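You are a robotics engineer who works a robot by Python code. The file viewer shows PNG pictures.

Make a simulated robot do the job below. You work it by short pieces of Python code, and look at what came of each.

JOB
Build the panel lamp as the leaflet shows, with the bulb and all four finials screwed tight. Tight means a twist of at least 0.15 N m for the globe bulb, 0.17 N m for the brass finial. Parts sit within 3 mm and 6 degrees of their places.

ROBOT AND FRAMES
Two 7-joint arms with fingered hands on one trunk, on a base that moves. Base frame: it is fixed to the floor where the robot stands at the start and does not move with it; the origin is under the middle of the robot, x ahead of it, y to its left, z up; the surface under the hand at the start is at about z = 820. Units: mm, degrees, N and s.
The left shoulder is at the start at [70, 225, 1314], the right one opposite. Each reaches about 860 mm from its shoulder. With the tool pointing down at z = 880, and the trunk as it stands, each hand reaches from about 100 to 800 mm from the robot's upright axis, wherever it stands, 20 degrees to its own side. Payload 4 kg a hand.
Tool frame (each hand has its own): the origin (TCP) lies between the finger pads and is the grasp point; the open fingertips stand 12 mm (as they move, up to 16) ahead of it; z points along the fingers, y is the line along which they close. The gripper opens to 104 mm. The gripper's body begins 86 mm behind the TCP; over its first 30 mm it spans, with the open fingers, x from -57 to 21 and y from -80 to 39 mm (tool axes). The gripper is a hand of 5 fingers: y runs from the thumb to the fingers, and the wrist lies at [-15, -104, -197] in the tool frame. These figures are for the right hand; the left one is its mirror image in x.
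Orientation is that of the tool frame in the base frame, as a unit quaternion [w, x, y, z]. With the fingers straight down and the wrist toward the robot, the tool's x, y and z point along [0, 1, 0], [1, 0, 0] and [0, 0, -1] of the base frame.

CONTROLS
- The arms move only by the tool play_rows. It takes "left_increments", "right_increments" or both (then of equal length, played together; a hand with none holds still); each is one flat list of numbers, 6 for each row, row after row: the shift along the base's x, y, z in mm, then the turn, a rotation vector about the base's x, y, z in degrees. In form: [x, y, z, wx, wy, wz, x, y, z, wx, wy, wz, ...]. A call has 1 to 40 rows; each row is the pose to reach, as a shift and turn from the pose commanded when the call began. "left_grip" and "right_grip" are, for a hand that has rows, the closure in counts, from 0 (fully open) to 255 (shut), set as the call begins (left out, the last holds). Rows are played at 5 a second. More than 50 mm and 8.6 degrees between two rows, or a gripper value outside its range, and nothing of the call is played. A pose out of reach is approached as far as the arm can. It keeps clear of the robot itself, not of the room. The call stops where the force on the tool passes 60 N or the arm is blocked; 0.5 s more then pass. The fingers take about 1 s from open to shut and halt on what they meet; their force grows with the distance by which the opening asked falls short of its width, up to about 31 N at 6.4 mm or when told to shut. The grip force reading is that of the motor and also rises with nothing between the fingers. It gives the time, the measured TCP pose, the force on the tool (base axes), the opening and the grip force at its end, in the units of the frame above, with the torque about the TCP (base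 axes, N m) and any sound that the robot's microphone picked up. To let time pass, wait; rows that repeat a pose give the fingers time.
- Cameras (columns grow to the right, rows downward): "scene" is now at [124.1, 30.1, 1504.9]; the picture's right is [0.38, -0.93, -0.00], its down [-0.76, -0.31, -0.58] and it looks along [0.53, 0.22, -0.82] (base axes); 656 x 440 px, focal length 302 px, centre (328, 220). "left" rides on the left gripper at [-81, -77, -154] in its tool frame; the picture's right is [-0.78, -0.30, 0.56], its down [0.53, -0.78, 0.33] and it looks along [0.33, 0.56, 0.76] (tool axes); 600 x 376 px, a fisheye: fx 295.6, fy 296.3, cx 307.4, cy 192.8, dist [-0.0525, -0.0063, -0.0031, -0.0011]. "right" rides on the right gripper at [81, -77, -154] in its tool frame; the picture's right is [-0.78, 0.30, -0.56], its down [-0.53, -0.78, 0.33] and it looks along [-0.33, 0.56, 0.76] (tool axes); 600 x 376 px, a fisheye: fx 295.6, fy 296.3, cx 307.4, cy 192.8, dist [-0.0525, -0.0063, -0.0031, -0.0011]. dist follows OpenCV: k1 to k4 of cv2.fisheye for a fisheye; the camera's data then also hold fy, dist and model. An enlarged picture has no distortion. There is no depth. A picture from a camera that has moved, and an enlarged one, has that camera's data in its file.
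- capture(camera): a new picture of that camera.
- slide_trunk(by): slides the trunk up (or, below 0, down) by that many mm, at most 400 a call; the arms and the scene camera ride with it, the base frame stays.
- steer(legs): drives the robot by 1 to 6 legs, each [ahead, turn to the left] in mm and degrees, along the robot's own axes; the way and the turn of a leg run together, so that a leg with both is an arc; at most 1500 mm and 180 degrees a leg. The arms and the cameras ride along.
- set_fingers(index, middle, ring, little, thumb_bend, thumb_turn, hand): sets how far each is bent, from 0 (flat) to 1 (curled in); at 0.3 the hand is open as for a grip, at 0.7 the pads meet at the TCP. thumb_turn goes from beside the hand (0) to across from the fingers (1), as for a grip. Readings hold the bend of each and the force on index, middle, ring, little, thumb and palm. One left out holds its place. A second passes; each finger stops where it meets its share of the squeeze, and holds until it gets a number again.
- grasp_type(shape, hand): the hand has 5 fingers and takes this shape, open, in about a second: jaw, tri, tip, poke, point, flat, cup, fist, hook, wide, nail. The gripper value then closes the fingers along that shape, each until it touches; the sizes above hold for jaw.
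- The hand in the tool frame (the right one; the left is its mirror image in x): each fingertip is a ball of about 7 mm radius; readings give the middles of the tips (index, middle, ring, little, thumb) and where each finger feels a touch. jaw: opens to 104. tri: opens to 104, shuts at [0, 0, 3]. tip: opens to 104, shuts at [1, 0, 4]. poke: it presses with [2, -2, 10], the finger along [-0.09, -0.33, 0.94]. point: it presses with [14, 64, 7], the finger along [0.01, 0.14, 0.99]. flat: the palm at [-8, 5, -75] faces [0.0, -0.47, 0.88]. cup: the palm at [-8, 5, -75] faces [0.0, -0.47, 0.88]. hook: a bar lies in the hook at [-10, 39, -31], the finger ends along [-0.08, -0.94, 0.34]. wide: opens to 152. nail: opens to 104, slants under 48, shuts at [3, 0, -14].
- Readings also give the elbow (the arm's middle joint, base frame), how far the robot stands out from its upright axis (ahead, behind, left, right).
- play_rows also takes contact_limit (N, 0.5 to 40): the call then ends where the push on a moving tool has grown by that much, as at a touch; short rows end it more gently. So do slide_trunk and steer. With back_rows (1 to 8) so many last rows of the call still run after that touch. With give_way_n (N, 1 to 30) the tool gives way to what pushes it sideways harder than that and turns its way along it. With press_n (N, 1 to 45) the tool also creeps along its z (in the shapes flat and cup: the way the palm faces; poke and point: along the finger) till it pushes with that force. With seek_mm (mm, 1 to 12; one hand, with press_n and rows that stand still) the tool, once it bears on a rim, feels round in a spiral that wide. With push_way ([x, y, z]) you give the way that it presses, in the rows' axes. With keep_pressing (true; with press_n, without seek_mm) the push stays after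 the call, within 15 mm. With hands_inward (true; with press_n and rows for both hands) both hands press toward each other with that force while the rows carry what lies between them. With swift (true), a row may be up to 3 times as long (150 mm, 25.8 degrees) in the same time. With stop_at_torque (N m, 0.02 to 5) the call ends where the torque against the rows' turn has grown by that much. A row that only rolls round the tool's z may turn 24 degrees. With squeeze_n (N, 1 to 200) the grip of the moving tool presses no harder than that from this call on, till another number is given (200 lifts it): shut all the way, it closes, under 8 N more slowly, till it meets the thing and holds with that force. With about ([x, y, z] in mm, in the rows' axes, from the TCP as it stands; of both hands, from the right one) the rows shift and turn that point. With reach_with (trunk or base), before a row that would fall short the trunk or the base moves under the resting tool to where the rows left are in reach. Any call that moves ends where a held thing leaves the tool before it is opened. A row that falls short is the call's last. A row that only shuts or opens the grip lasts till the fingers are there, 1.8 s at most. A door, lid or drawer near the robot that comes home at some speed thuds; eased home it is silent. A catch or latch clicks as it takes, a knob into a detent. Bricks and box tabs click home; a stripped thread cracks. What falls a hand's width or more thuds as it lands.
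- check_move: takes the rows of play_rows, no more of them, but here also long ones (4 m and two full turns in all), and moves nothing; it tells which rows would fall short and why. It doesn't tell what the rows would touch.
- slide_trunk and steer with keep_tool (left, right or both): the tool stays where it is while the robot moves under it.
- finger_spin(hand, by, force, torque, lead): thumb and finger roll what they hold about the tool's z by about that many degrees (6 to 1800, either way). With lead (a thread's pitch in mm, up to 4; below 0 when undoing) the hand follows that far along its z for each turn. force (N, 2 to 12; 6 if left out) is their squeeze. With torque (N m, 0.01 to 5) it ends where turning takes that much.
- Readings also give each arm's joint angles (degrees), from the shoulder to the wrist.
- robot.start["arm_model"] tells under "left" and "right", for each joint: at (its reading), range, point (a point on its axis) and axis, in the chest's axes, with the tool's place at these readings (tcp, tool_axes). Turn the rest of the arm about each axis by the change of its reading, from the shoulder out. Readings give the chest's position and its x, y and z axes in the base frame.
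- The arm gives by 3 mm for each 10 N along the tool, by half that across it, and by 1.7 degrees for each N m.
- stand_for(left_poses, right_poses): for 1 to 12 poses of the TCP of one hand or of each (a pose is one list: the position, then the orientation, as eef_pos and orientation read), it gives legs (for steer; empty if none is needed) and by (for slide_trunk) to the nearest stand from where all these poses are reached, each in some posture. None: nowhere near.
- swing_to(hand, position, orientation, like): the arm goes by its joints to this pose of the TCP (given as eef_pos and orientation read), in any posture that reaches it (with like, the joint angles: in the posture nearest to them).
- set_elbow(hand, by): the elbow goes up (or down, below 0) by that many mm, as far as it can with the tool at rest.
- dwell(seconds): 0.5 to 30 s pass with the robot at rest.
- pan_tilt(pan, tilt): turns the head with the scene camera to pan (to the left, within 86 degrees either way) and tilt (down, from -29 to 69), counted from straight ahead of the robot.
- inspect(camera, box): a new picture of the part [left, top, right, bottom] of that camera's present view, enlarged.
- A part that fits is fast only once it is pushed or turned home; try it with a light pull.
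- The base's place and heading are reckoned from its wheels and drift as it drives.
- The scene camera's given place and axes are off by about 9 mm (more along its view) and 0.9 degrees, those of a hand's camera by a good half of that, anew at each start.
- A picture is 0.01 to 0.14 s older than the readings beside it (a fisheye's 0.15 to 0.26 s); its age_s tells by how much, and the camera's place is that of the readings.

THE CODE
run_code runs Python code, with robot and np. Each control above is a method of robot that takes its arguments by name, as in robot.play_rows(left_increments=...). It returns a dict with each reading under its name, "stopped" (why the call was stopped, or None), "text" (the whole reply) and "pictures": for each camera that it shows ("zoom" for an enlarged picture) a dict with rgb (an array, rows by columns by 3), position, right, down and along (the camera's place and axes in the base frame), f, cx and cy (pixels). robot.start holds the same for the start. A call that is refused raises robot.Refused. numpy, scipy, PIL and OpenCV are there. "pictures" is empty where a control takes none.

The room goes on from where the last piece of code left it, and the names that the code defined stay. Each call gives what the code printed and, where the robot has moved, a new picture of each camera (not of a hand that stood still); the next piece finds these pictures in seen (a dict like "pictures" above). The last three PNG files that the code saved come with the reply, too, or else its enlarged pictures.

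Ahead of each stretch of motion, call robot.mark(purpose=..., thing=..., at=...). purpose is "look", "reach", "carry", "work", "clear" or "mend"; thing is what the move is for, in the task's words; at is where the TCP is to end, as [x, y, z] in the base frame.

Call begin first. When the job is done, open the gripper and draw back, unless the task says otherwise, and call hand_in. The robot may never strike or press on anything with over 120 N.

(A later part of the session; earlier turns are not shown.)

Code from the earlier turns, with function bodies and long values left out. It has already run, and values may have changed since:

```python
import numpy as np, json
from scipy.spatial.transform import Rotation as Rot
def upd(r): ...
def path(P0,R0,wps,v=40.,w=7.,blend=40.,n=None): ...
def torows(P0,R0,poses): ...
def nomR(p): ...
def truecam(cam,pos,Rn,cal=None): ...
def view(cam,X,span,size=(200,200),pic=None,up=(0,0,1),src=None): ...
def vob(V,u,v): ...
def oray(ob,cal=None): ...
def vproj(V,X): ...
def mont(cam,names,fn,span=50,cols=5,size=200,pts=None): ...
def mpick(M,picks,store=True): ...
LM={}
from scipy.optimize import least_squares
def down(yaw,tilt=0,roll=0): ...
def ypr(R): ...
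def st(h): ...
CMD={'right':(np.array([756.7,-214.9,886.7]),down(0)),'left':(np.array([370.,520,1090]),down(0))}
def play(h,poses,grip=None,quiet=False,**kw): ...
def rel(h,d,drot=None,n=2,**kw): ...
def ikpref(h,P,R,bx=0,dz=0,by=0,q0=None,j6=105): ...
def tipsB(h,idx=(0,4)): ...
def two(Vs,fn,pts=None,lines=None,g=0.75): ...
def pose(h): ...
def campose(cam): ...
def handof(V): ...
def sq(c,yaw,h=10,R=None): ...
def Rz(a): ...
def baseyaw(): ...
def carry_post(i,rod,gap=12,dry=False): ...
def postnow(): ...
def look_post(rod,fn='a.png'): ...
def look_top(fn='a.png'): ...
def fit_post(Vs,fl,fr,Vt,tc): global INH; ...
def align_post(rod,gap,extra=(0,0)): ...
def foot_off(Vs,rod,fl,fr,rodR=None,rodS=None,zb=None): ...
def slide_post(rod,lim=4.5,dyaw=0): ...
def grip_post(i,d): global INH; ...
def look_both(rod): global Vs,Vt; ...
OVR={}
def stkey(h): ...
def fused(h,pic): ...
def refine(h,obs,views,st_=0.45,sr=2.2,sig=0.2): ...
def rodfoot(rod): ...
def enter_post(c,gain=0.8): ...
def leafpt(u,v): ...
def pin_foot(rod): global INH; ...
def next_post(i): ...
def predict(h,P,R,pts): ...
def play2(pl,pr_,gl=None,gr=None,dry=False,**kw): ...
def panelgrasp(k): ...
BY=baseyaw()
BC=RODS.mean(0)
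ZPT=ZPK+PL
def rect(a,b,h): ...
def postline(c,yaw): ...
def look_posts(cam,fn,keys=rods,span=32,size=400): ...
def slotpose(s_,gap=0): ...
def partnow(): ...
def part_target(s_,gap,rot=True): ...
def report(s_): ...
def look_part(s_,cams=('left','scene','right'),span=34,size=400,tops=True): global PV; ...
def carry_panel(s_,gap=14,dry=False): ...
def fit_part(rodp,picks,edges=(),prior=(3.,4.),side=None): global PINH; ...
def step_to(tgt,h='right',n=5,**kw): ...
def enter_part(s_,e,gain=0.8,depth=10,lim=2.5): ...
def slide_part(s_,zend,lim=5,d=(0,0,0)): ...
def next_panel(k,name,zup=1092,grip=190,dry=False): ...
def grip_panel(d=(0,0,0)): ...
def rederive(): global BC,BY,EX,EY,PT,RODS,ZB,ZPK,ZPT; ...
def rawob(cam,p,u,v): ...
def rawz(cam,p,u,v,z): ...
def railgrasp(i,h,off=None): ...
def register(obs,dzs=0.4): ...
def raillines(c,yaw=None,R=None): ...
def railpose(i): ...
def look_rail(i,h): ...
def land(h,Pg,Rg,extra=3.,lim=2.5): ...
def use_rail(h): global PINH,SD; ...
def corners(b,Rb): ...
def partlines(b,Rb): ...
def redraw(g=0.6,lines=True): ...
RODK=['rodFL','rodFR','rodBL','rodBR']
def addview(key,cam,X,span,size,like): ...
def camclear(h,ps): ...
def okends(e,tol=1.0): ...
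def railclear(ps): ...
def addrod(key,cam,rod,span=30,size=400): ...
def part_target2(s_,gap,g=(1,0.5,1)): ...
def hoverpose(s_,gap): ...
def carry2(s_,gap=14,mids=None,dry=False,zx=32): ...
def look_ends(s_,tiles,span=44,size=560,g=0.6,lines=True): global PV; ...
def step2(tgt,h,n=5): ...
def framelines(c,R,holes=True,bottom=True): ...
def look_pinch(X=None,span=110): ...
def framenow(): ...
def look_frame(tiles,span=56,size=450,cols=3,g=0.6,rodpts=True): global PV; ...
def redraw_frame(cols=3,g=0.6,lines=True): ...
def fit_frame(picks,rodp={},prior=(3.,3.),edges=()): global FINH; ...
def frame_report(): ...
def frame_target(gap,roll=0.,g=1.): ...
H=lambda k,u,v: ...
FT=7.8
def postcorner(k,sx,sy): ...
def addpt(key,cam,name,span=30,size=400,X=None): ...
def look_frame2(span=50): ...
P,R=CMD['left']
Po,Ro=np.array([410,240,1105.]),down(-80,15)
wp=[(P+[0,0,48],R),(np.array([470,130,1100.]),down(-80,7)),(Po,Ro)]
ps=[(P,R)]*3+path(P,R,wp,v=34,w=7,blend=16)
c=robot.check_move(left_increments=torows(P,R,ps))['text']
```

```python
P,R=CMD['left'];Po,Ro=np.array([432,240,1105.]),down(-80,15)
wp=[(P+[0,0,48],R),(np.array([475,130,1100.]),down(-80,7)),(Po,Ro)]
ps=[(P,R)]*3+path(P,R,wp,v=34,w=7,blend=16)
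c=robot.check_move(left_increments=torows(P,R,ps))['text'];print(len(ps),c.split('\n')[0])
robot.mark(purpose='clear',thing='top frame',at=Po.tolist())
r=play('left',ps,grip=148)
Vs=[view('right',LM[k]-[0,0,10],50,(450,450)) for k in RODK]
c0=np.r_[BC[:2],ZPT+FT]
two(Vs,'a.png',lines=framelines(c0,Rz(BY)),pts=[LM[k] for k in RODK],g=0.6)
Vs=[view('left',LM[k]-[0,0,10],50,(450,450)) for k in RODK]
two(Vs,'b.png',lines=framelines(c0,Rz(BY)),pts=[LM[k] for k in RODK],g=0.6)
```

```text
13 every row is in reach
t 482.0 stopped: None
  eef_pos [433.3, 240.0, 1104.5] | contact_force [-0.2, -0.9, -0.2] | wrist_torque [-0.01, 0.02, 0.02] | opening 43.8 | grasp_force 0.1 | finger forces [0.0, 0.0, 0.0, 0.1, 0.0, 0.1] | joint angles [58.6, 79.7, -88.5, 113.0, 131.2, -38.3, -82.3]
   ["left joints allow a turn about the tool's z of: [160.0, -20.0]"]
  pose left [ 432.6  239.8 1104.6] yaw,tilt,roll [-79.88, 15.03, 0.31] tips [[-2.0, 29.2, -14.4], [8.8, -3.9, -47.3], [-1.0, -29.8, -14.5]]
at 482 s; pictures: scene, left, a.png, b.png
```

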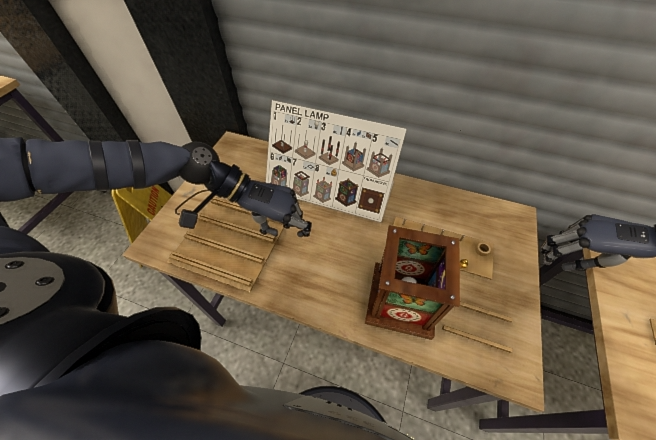

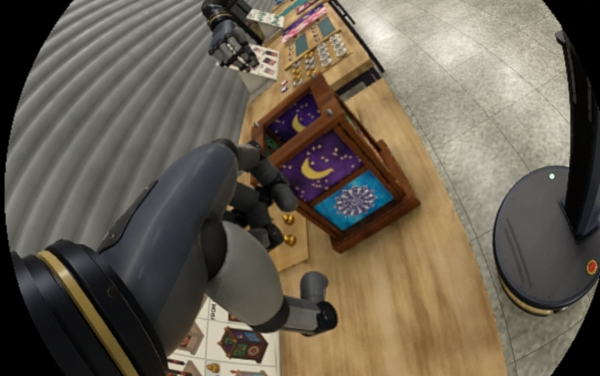

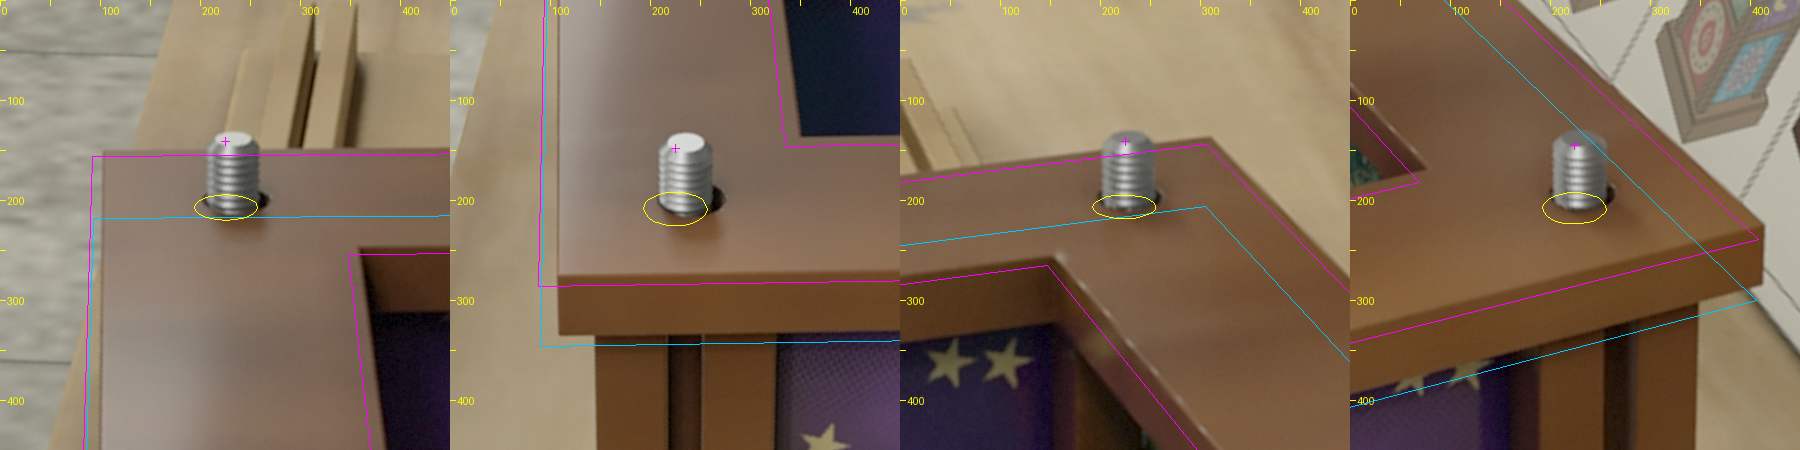

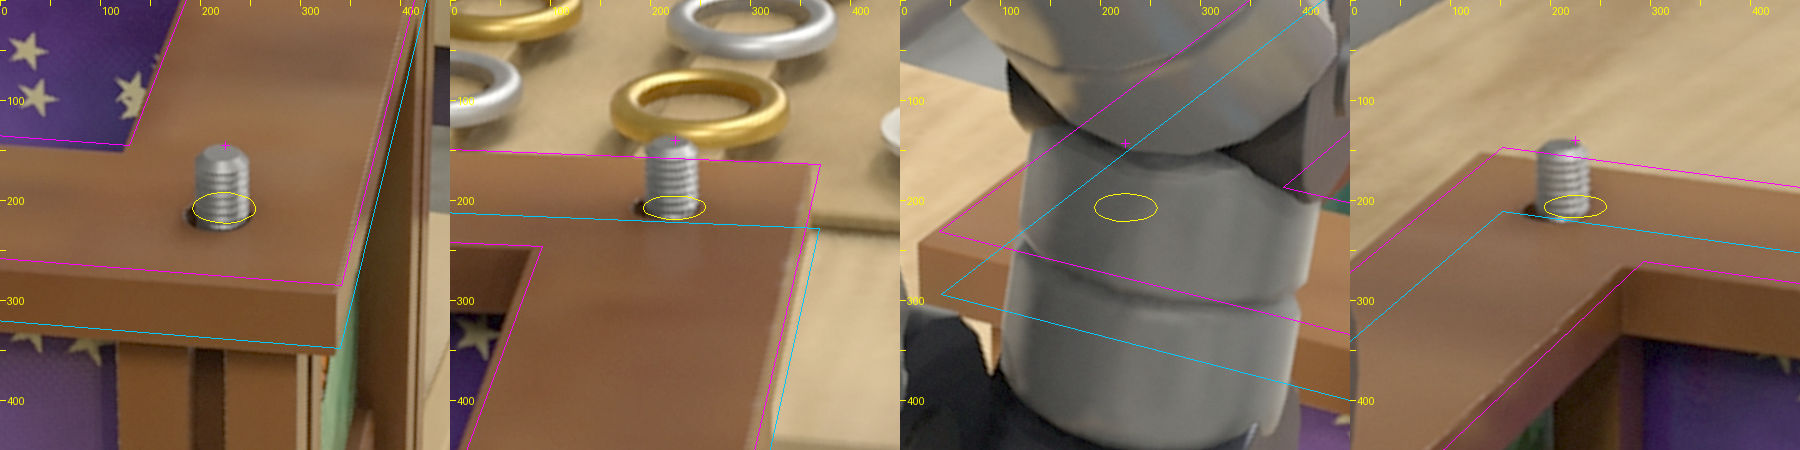

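```python
robot.mark(purpose='reach',thing='brass finial',at=[685,-171,838])
r=upd(robot.steer(legs=[[143,0]]));print(r['stopped'],r['robot x, y, heading'],r['chest position'])
for h in ('left','right'): CMD[h]=pose(h);st(h)
names=['rodFL','rodFR','rodBL','rodBR','fin0','fin1','fin2','fin3']
MS=mont('scene',names,'a.png',span=44,cols=4,size=400)
```

```text
None [191.1, -2.9, 0.1] [191.2, -1.2, 1443.4]
  pose left [ 576.   240.1 1104.7] yaw,tilt,roll [-79.86, 14.82, 0.18] tips [[-2.0, 29.2, -14.4], [8.8, -3.9, -47.3], [-1.0, -29.8, -14.5]]
  pose right [ 727.4 -271.5 1105.3] yaw,tilt,roll [90.21, 15.03, -0.21] tips [[9.4, 19.6, 3.9], [-8.1, 20.2, 4.1], [0.5, -20.6, 4.5]]
at 484 s; pictures: scene, right, left, a.png
```

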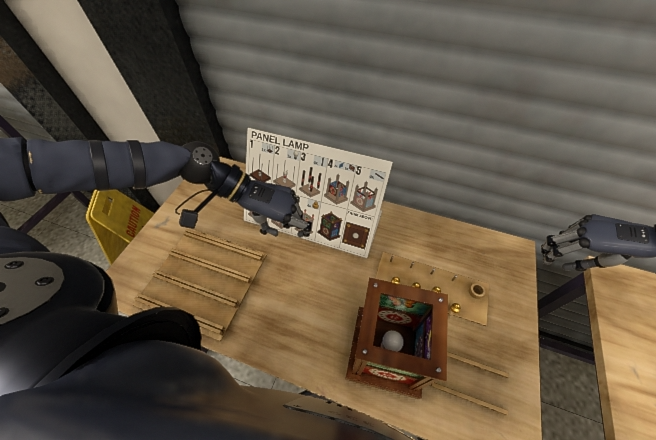

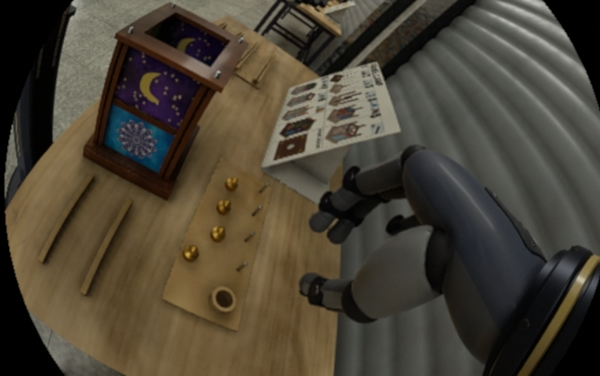

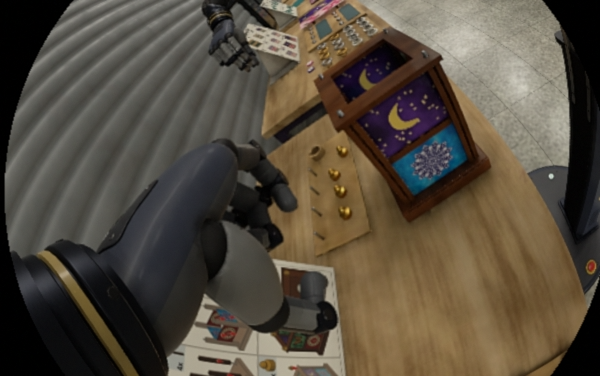

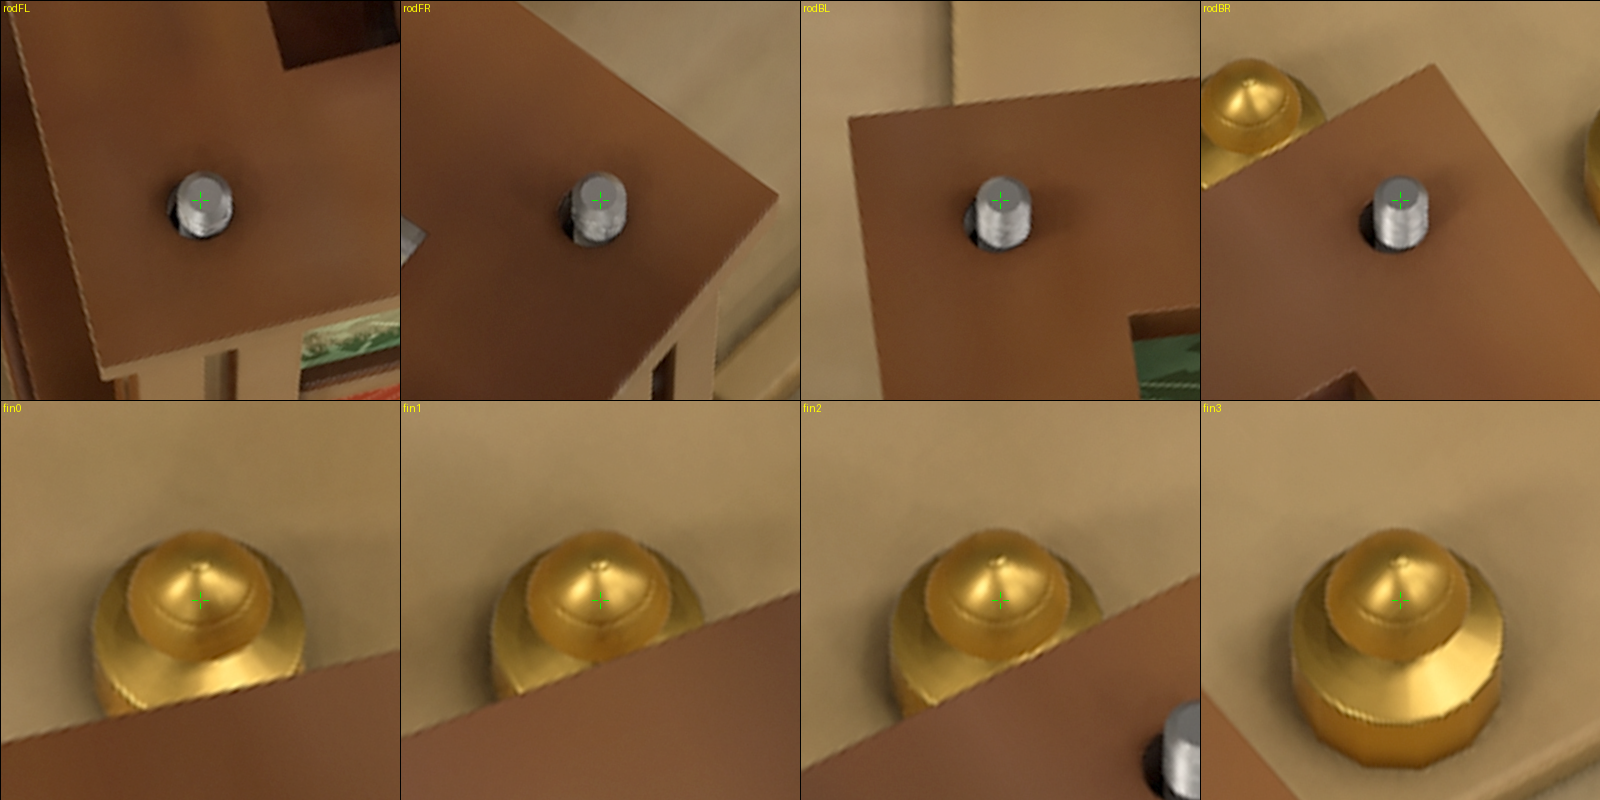

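```python
o=mpick(MS,dict(rodFL=(203,194),rodFR=(600,194),rodBL=(1003,195),rodBR=(1401,195),fin0=(200,593),fin1=(599,593),fin2=(998,592),fin3=(1397,591)),store=False)
register(o)
print({k:LM[k] for k in names})
FR_=11.7;FHB=10.5;FAC=20.5;FAR=7.8;FTOP=29.
def ring(c,R,rad,z,n=36):
    a=np.linspace(0,2*np.pi,n+1);return np.array(c)+R.apply(np.column_stack([rad*np.cos(a),rad*np.sin(a),z+0*a]))
def finlines(b,R=Rot.identity()):
    return [(ring(b,R,FR_,0),(0,200,255)),(ring(b,R,FR_,FHB),(255,0,255)),(ring(b,R,FAR,FAC),(0,255,0)),(ring(b,R,0.6,FTOP,8),(255,0,0))]
def finbase(k): return LM[k]-[0,0,FAC]
Vs=[view(c,LM[k]-[0,0,7],40,(440,440)) for c,k in (('right','fin3'),('right','fin0'),('left','fin3'),('scene','fin3'))]
two(Vs,'a.png',lines=sum([finlines(finbase(k)) for k in ('fin0','fin3')],[]),g=0.7);two(Vs,'b.png',g=0.7)
```

```text
shift,yaw [0.59, -0.32, 0.06, 0.05] rms mm 0.12
9.35851828351992 [ 511.   -32.1 1060.2]
{'rodFL': array([ 436.2,   21.5, 1060.2]), 'rodFR': array([ 457.4, -106.9, 1060.2]), 'rodBL': array([ 564.7,   42.6, 1060.2]), 'rodBR': array([ 585.8,  -85.7, 1060.2]), 'fin0': array([697.3,  -1.9, 847. ]), 'fin1': array([702.8, -59.3, 847. ]), 'fin2': array([ 712.6, -114. ,  847. ]), 'fin3': array([ 685.5, -171. ,  847. ])}
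at 484 s; pictures: a.png, b.png
```

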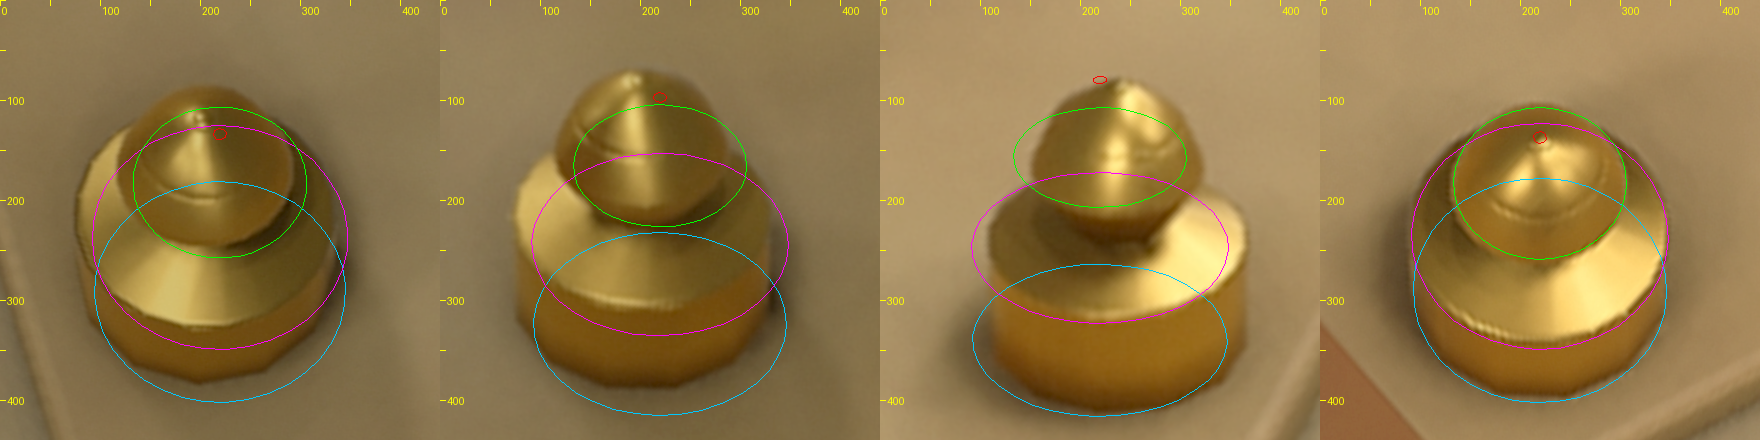

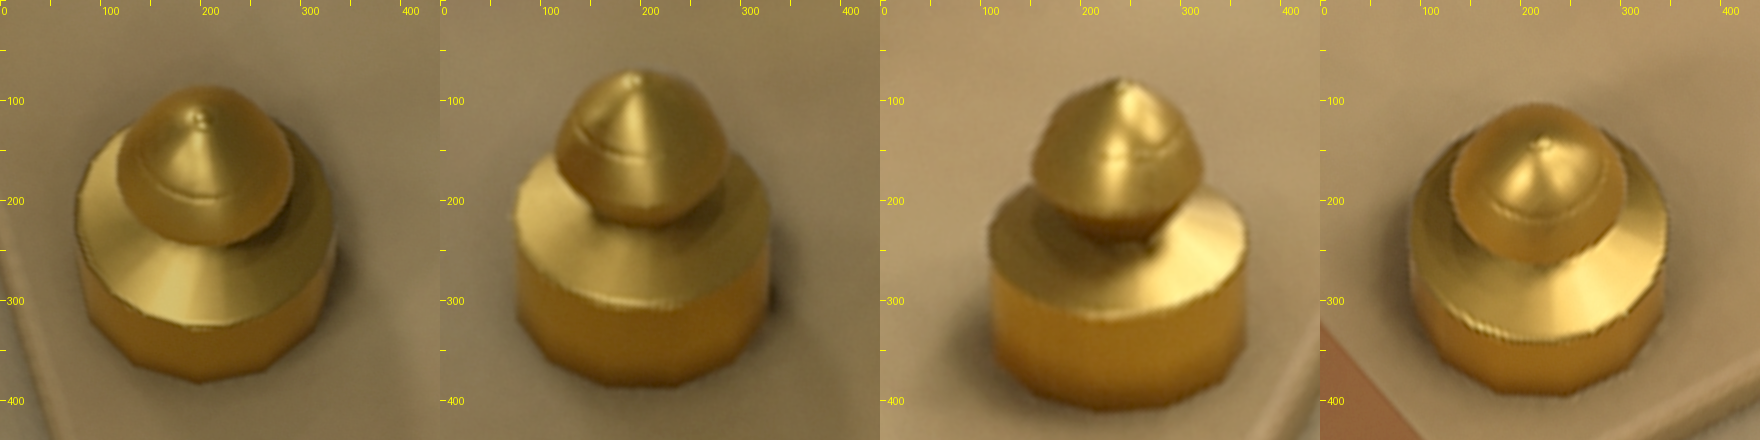

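```python
FAC=19.4;FTOP=27.8;ZTRAY=827.4
def finbase(k): return np.r_[LM[k][:2],ZTRAY]
def lampclear(h,ps):
    m=1e9
    for P,R in ps:
        for q,rad in (((87 if h=='right' else -87,-87,-168),32),((-15 if h=='right' else 15,-104,-197),38)):
            C=Rz(BY).inv().apply(P+R.apply(q)-np.r_[BC[:2],0]);d=np.linalg.norm([max(0,abs(C[0])-80),max(0,abs(C[1])-80),max(0,C[2]-1082)])-rad;m=min(m,d)
    return round(m,1)
Pg=finbase('fin3')+[0,0,12.8];Rg=down(98)
P,R=CMD['right']
ps=path(P,R,[(Pg+[5,-12,130],Rg),(Pg+[0,0,60],Rg),(Pg+[0,0,8],Rg)],v=34,w=7,blend=18)
c=robot.check_move(right_increments=torows(P,R,ps))['text'];print(len(ps),c.split('\n')[0],lampclear('right',ps))
robot.mark(purpose='reach',thing='brass finial',at=Pg.tolist())
r=upd(robot.grasp_type(shape='tip',hand='right'))
r=play('right',ps,grip=155);print(r['right_fingertips'])
def look_fin(b,R=Rot.identity(),cams=('right','scene','left'),span=70,size=560,fn='a.png',tips=True):
    Vs=[view(c,np.array(b)+[0,0,10],span,(size,size)) for c in cams]
    two(Vs,fn,lines=finlines(b,R),pts=tipsB('right',(0,4)) if tips else None,g=0.7);return Vs
Vs=look_fin(finbase('fin3'))
```

```text
10 every row is in reach 138.3
t 487.3 stopped: None
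  eef_pos [685.9, -169.5, 848.1] | contact_force [0.6, -0.6, -0.5] | wrist_torque [-0.02, -0.01, -0.02] | opening 40.8 | grasp_force 0.1 | finger forces [0.0, 0.0, 0.0, 0.1, 0.1, 0.0] | joint angles [44.7, 26.3, -79.5, 45.7, 112.3, -54.1, -102.4]
   ["right joints allow a turn about the tool's z of: [40.0, -30.0]"]
  pose right [ 685.7 -169.6  848.5] yaw,tilt,roll [97.97, 0.11, 0.1] tips [[-0.4, 27.2, 4.2], [-8.7, -3.8, -46.9], [0.2, -28.3, 3.0]]
[[-0.4, 27.2, 4.2], [-8.7, -3.8, -46.9], [-25.0, -7.2, -55.9], [-36.5, -8.5, -61.2], [0.2, -28.3, 3.0]]
at 487 s; pictures: scene, right, a.png
```

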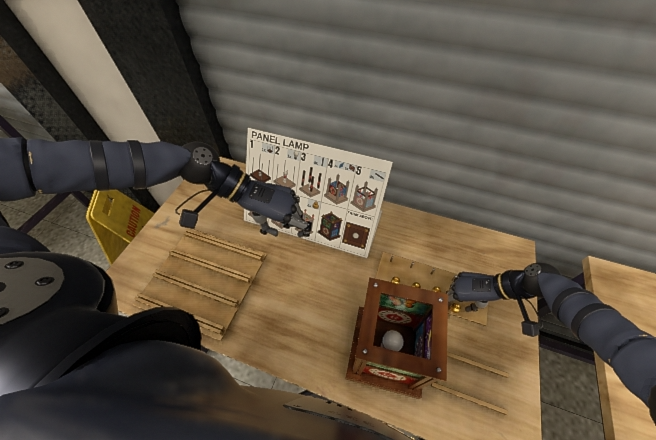

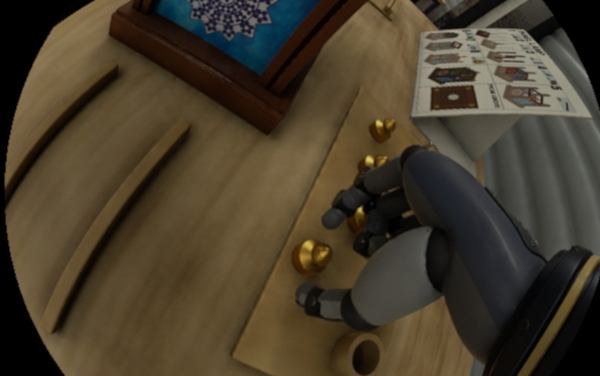

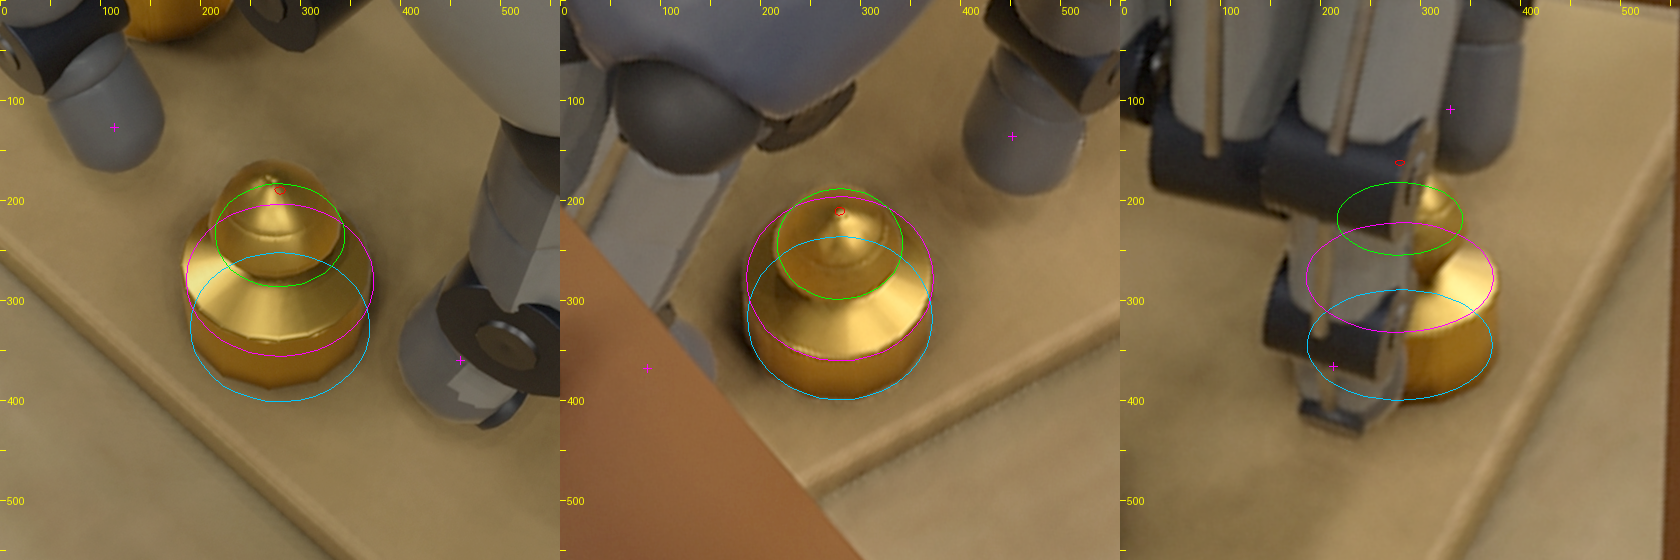

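```python
r=rel('right',[0.3,0,-8],n=3)
r=rel('right',[0,0,0],n=2,hold=2,grip=255,squeeze_n=9)
print(r['right_fingertips'],r.get('right_touch'))
Vs=look_fin(finbase('fin3'))
```

```text
t 488.2 stopped: None
  eef_pos [687.0, -170.5, 839.2] | contact_force [0.4, -1.0, 0.8] | wrist_torque [0.0, 0.04, -0.01] | opening 40.8 | grasp_force 0.1 | finger forces [0.1, 0.1, 0.0, 0.1, 0.0, 0.0] | joint angles [44.3, 24.6, -78.8, 42.5, 112.6, -54.6, -104.5]
   ["right joints allow a turn about the tool's z of: [40.0, -20.0]"]
  pose right [ 686.4 -169.6  839.6] yaw,tilt,roll [98.03, 0.14, 0.06] tips [[-0.4, 27.2, 4.2], [-8.7, -3.8, -46.9], [0.2, -28.3, 3.0]]
t 490.3 stopped: None
  eef_pos [687.3, -170.7, 839.2] | contact_force [-0.5, 0.1, 0.0] | wrist_torque [0.0, -0.01, 0.03] | opening 20.8 | grasp_force 9.3 | finger forces [7.3, 0.0, 0.0, 0.1, 7.1, 0.0] | joint angles [44.3, 24.6, -78.8, 42.5, 112.6, -54.5, -104.4]
   ["right joints allow a turn about the tool's z of: [40.0, -20.0]"]
  pose right [ 686.7 -169.7  839.7] yaw,tilt,roll [98.02, 0.11, -0.01] tips [[0.2, 17.4, 4.0], [-8.0, -3.7, -55.8], [-0.3, -14.9, 3.2]]
[[0.2, 17.4, 4.0], [-8.0, -3.7, -55.8], [-24.2, -6.6, -62.8], [-35.6, -7.7, -68.6], [-0.3, -14.9, 3.2]] [[0.7, 13.9, 2.4], None, None, None, [-1.1, -10.2, 1.6]]
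at 490 s; pictures: scene, right, a.png
```

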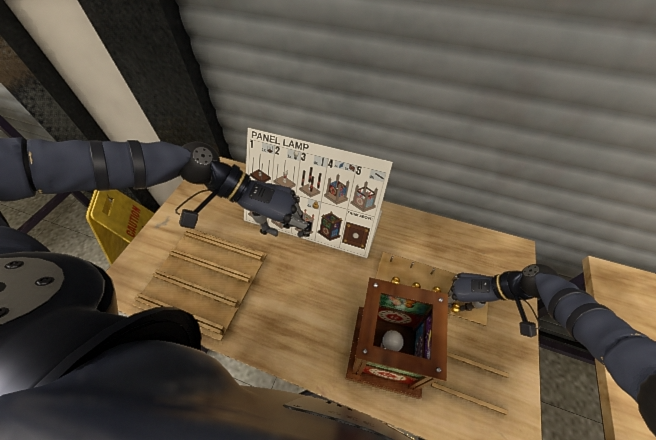

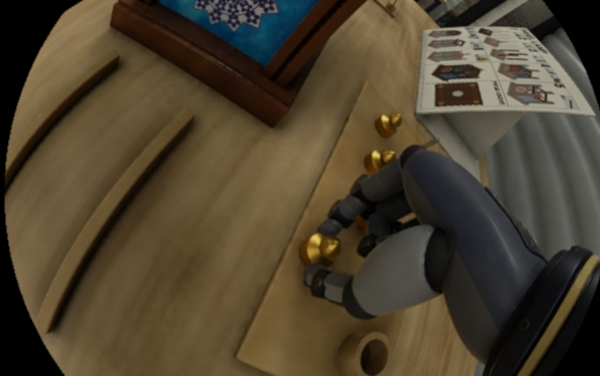

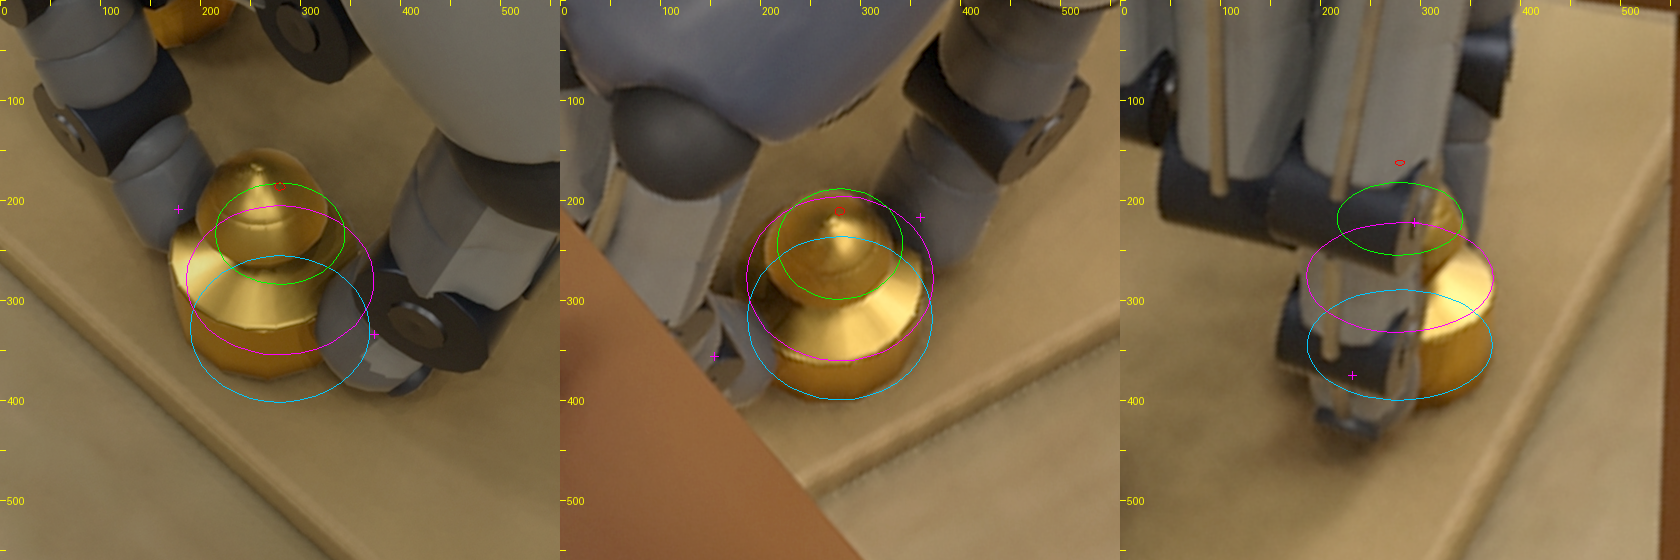

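```python
NINH=(np.array([0,1.3,12.3]),Rot.from_euler('x',180,degrees=True))
def finnow():
    P,R=pose('right');return P+R.apply(NINH[0]),R*NINH[1]
def fin_target(rod,gap,yaw=None,g=0.):
    P,R=pose('right');b,Rb=finnow();Pc,Rc=CMD['right']
    dR=Rz(yaw-ypr(R)[0]) if yaw is not None else Rot.identity()
    if g:
        a=(dR*Rb).apply([0,0,1]);dR=Rot.from_rotvec(np.cross(a,[0,0,1])*g)*dR
    Pn=LM[rod]+[0,0,gap]+dR.apply(P-b);return Pc+(Pn-P),dR*Rc
def carry_fin(rod,yaw,mids,gap=6,dry=False):
    P,R=CMD['right'];Pt,Rt=fin_target(rod,gap,yaw);y0=ypr(R)[0]
    wp=[(P+[0,0,55],R)]+[(np.array(m[:3],float),down(m[3])) for m in mids]+[(Pt+[0,0,14],Rt),(Pt,Rt)]
    ps=path(P,R,wp,v=34,w=7,blend=18)
    c=robot.check_move(right_increments=torows(P,R,ps))['text'];print(len(ps),c.split('\n')[0],lampclear('right',ps))
    if dry: print(' | '.join(str(p.round(0).tolist())+' %d'%ypr(r_)[0] for p,r_ in ps))
    if dry or 'every row is in reach' not in c or lampclear('right',ps)<10: return None
    robot.mark(purpose='carry',thing='brass finial',at=(Pt-[0,0,gap+2]).tolist())
    return play('right',ps)
def fin_report(rod):
    b,Rb=finnow();a=Rb.apply([0,0,1]);print('  base - rod tip',b-LM[rod],'lean deg',np.degrees(a[:2]).round(1));return b-LM[rod]
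def look_fr(rod,refs=(),span=50,size=560,g=0.7):
    global PV
    b,Rb=finnow();PV={};fin_report(rod)
    for k,c in (('r','right'),('l','left'),('s','scene')):
        V=view(c,(LM[rod]+b)/2+[0,0,7],span,(size,size));V['rod']=rod;PV[k]=V
    draw_fr(g)
    if refs:
        Vs=[addrod(t,{'l':'left','r':'right','s':'scene'}[t[0]],'rod'+t[1:],span=24,size=320) for t in refs]
        two(Vs,'b.png',pts=[LM[k] for k in RODK],g=0.65)
def draw_fr(g=0.7):
    b,Rb=finnow();rod=PV['r']['rod']
    two([PV[k] for k in 'rls'],'a.png',lines=finlines(b,Rb)+[(ring(LM[rod],Rot.identity(),3.0,-7.4),(255,255,0))],pts=[LM[rod]],g=g)
carry_fin('rodFR',108,[(640,-172,1060,103),(540,-135,1098,107)],dry=True)
```

```text
15 every row is in reach 138.4
[686.0, -171.0, 851.0] 98 | [686.0, -171.0, 880.0] 98 | [681.0, -171.0, 912.0] 98 | [672.0, -171.0, 944.0] 99 | [663.0, -171.0, 975.0] 100 | [655.0, -172.0, 1007.0] 101 | [646.0, -172.0, 1039.0] 102 | [630.0, -168.0, 1063.0] 103 | [602.0, -158.0, 1075.0] 104 | [573.0, -147.0, 1086.0] 105 | [544.0, -137.0, 1095.0] 106 | [513.0, -127.0, 1096.0] 107 | [482.0, -117.0, 1095.0] 107 | [458.0, -110.0, 1088.0] 107 | [457.0, -109.0, 1079.0] 107
at 490 s; pictures: scene
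```

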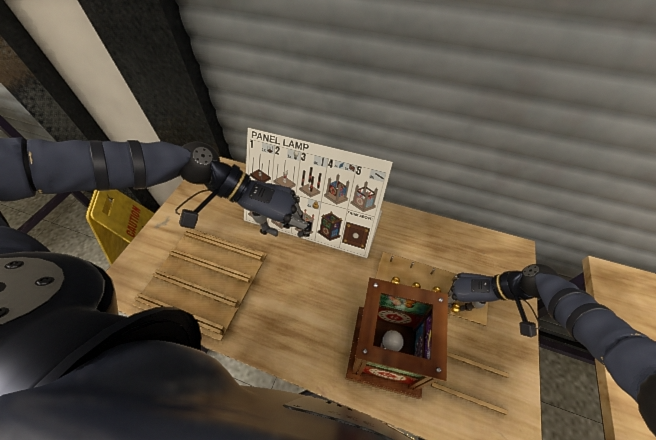

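```python
r=carry_fin('rodFR',108,[(640,-172,1060,103),(540,-135,1098,107)])
print(r.get('right_touch'));look_fr('rodFR',refs=('rFL','lFL','lBL','lBR','sFL'))
```

```text
15 every row is in reach 138.4
t 493.7 stopped: None
  eef_pos [457.4, -109.2, 1079.8] | contact_force [-0.3, 0.1, 0.2] | wrist_torque [0.04, 0.01, -0.02] | opening 20.1 | grasp_force 9.2 | finger forces [7.0, 0.1, 0.1, 0.0, 6.9, 0.0] | joint angles [58.5, 58.6, -93.2, 132.8, 80.4, -49.2, -40.6]
   ["right joints allow a turn about the tool's z of: [40.0, -200.0]"]
  pose right [ 457.4 -109.5 1079.1] yaw,tilt,roll [107.82, -0.09, -0.18] tips [[0.2, 17.4, 4.0], [-7.6, -2.8, -59.6], [-0.3, -14.9, 3.2]]
[[0.9, 14.6, 3.4], None, None, None, [-0.2, -10.2, 2.2]]
  base - rod tip [-0.3 -1.4  6.6] lean deg [-0.2  0. ]
at 494 s; pictures: scene, right, a.png, b.png
```

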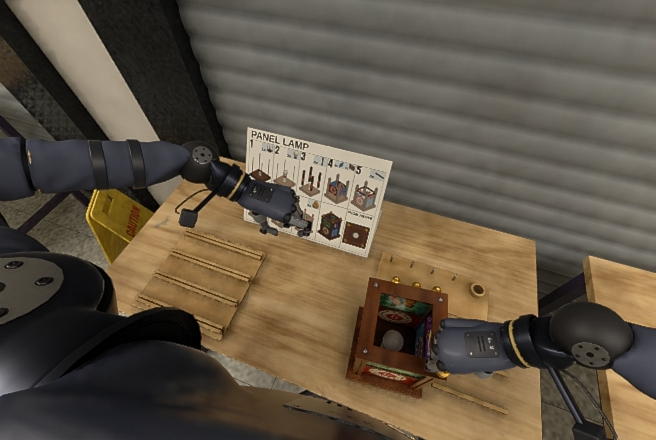

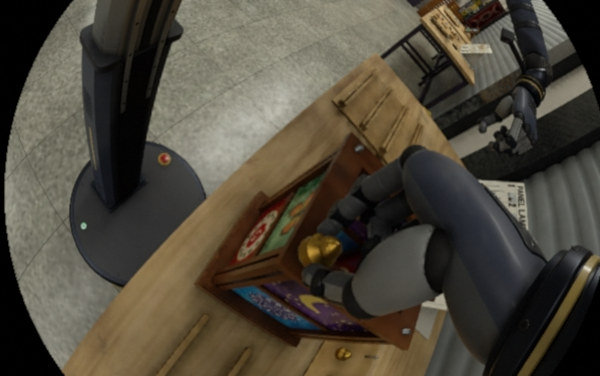

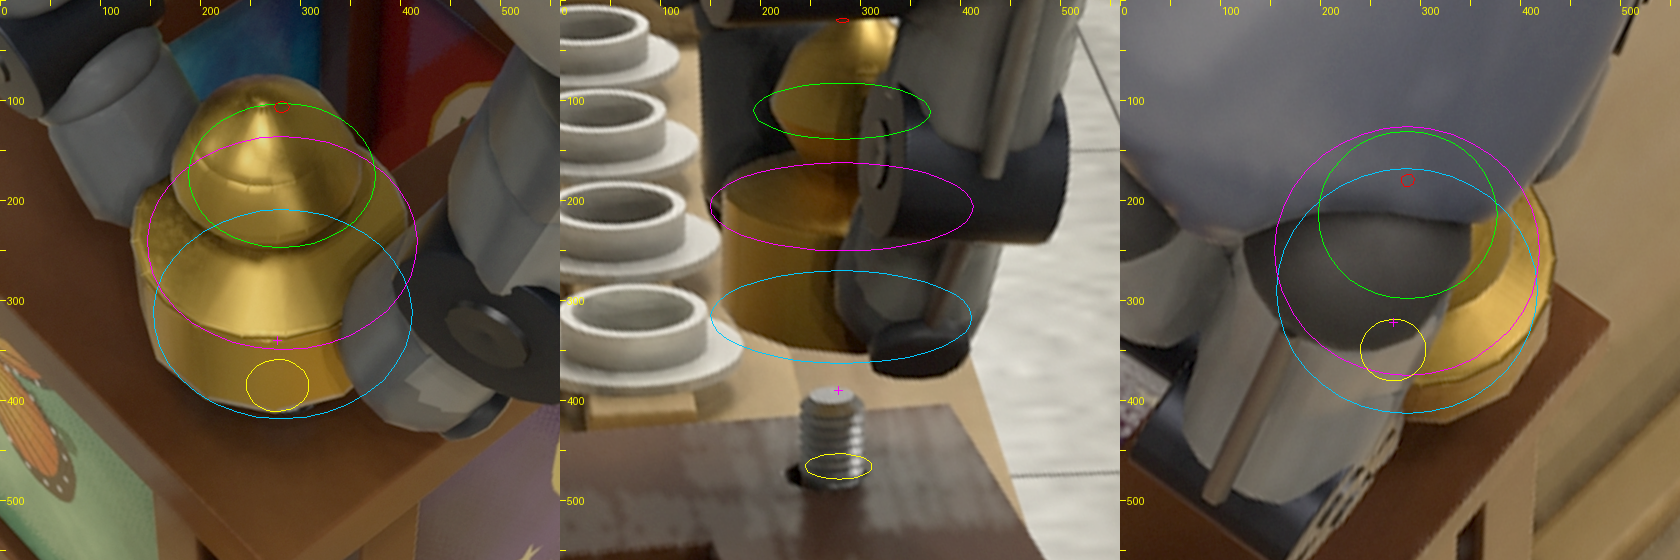

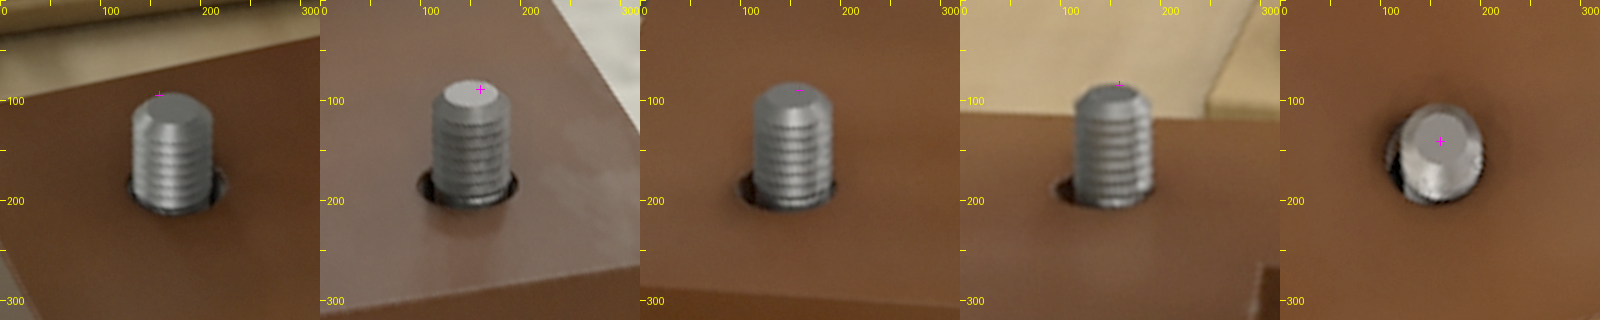

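```python
def fit_fin(picks,rodp={},prior=(2.,2.5)):
    """picks [(view,u,v,kind)], kind: 'B' bottom rim,'T' top rim,'A' acorn rim,'X' apex"""
    global NINH
    for h in ('left','right'):
        ob=[(PV[k],u,v,LM[PV[k]['rod']]) for k,(u,v) in rodp.items() if PV[k]['cam']==h]
        if ob: refine(h,ob,list(PV.values()),st_=0.7,sig=0.12)
    dps=[]
    for k,uv in rodp.items():
        V=PV[k]
        if V['cam']=='scene':
            m=np.array(uv)-vproj(V,LM[V['rod']])[0];o,Rt=truecam('scene',V['pos'],V['Rn']);A=Rt@V['Rv'];D=np.linalg.norm(LM[V['rod']]-o);dps.append(-(A[:,0]*m[0]+A[:,1]*m[1])*D/V['f'])
    if dps:
        for V in PV.values():
            if V['cam']=='scene': V['pos']=V['pos']+np.mean(dps,0)
    b0,R0=finnow();g=np.array([0,0,8.5]);K={'B':(11.6,0),'T':(11.65,FHB),'A':(FAR,FAC)}
    def po(x):
        R=Rot.from_rotvec(np.radians([x[3],x[4],0]))*R0;return b0+R0.apply(g)+x[:3]-R.apply(g),R
    def f(x,pr=True):
        b,R=po(x);e=[]
        for k,u,v,kind in picks:
            if kind=='X':
                o,d=oray(vob(PV[k],u,v));w=b+R.apply([0,0,FTOP])-o;e.append((w-d*(w@d))/0.3)
            else:
                Q=vproj(PV[k],ring(b,R,*K[kind],n=180));dd=Q-[u,v];i=np.argmin((dd**2).sum(1));i=min(i,179);t=Q[i+1]-Q[i-1 if i else 179];t/=np.linalg.norm(t)
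                D=np.linalg.norm(b-PV[k]['pos']);e.append([(dd[i,0]*t[1]-dd[i,1]*t[0])*D/PV[k]['f']/0.2])
        if not pr: return [round(float(np.linalg.norm(q)*0.2),2) for q in e]
        return np.r_[np.concatenate(e),x[:3]/prior[0],x[3:]/prior[1]]
    s=least_squares(f,np.zeros(5),loss='soft_l1',diff_step=None,x_scale=1.,jac='3-point');b,Rb=po(s.x);print('moved',s.x,'res',f(s.x,False))
    P,R=pose('right');NINH=(R.inv().apply(b-P),R.inv()*Rb);print('  in hand',NINH[0]);draw_fr();return fin_report(PV['r']['rod'])
pk=[('r',275,411,'B'),('r',265,337,'T'),('r',131,240,'T'),('r',171,165,'A'),('r',361,165,'A'),('r',160,365,'B'),('r',262,95,'X'),
 ('l',163,207,'T'),('l',162,312,'B'),('l',250,351,'B'),('l',211,105,'A'),('s',435,255,'T'),('s',330,420,'B'),('s',330,380,'T')]
e=fit_fin(pk,{'l':(273,396),'rFL':(172,109),'lFL':(152,94),'lBL':(153,95),'lBR':(152,93),'sFL':(161,139)})
```

```text
refine left [-0.5 -0.   0.2 -1.3 -0.8 -0.3] cost 1.0
refine right [-0.7  0.7  0.7  1.1  0.3  0.7] cost 1.6
moved [-1.1  0.6  1.3 -1.2 -0.1] res [0.01, 0.25, 0.15, 0.07, 0.12, 0.11, 0.09, 0.41, 0.37, 0.01, 0.18, 1.18, 0.09, 0.19]
  in hand [ 0.9  2.  11. ]
  base - rod tip [-2.1 -0.4  8.6] lean deg [-0.3  1.2]
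at 494 s; pictures: a.png
```

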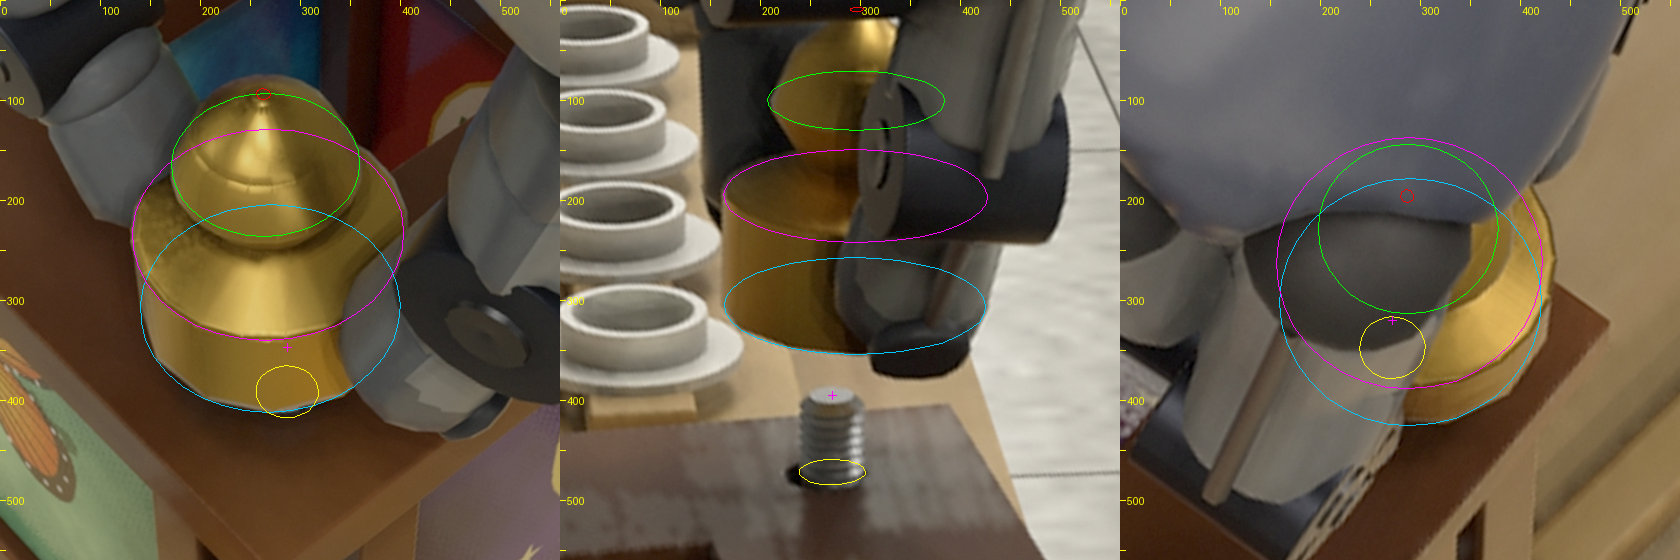

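```python
OVR.pop('right',None);pic=campose('right')
for V in PV.values():
    if V['cam']=='right': V['pos']=np.array(pic['position'],float);V['Rn']=nomR(pic)
Vs=[addrod('rBR','right','rodBR',span=24,size=320),addrod('sBR','scene','rodBR',span=24,size=320),addrod('sBL','scene','rodBL',span=24,size=320)]
two(Vs,'b.png',pts=[LM[k] for k in RODK],g=0.65)
```

```text
at 494 s; pictures: b.png
```

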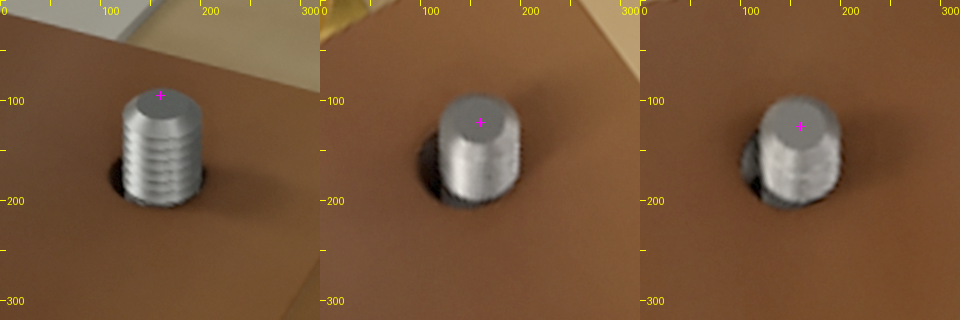

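```python
NINH=(np.array([0.9,2,11.]),NINH[1])
pk2=pk+[('s',428,290,'T'),('s',391,240,'A')]
e=fit_fin(pk2,{'rFL':(172,109),'rBR':(162,103),'sBR':(159,119),'sBL':(161,124)})
```

```text
refine right [-0.9 -0.4  1.4  1.6  0.3  0. ] cost 3.5
moved [ 0.1  0.4 -0.9  0.1  0.2] res [0.12, 0.43, 0.04, 0.01, 0.3, 0.1, 0.15, 0.54, 0.54, 0.09, 0.07, 0.73, 0.35, 0.11, 0.48, 0.82]
  in hand [ 0.7  2.4 11.9]
  base - rod tip [-2.3 -0.9  8.4] lean deg [-0.1  1. ]
at 494 s; pictures: a.png
```

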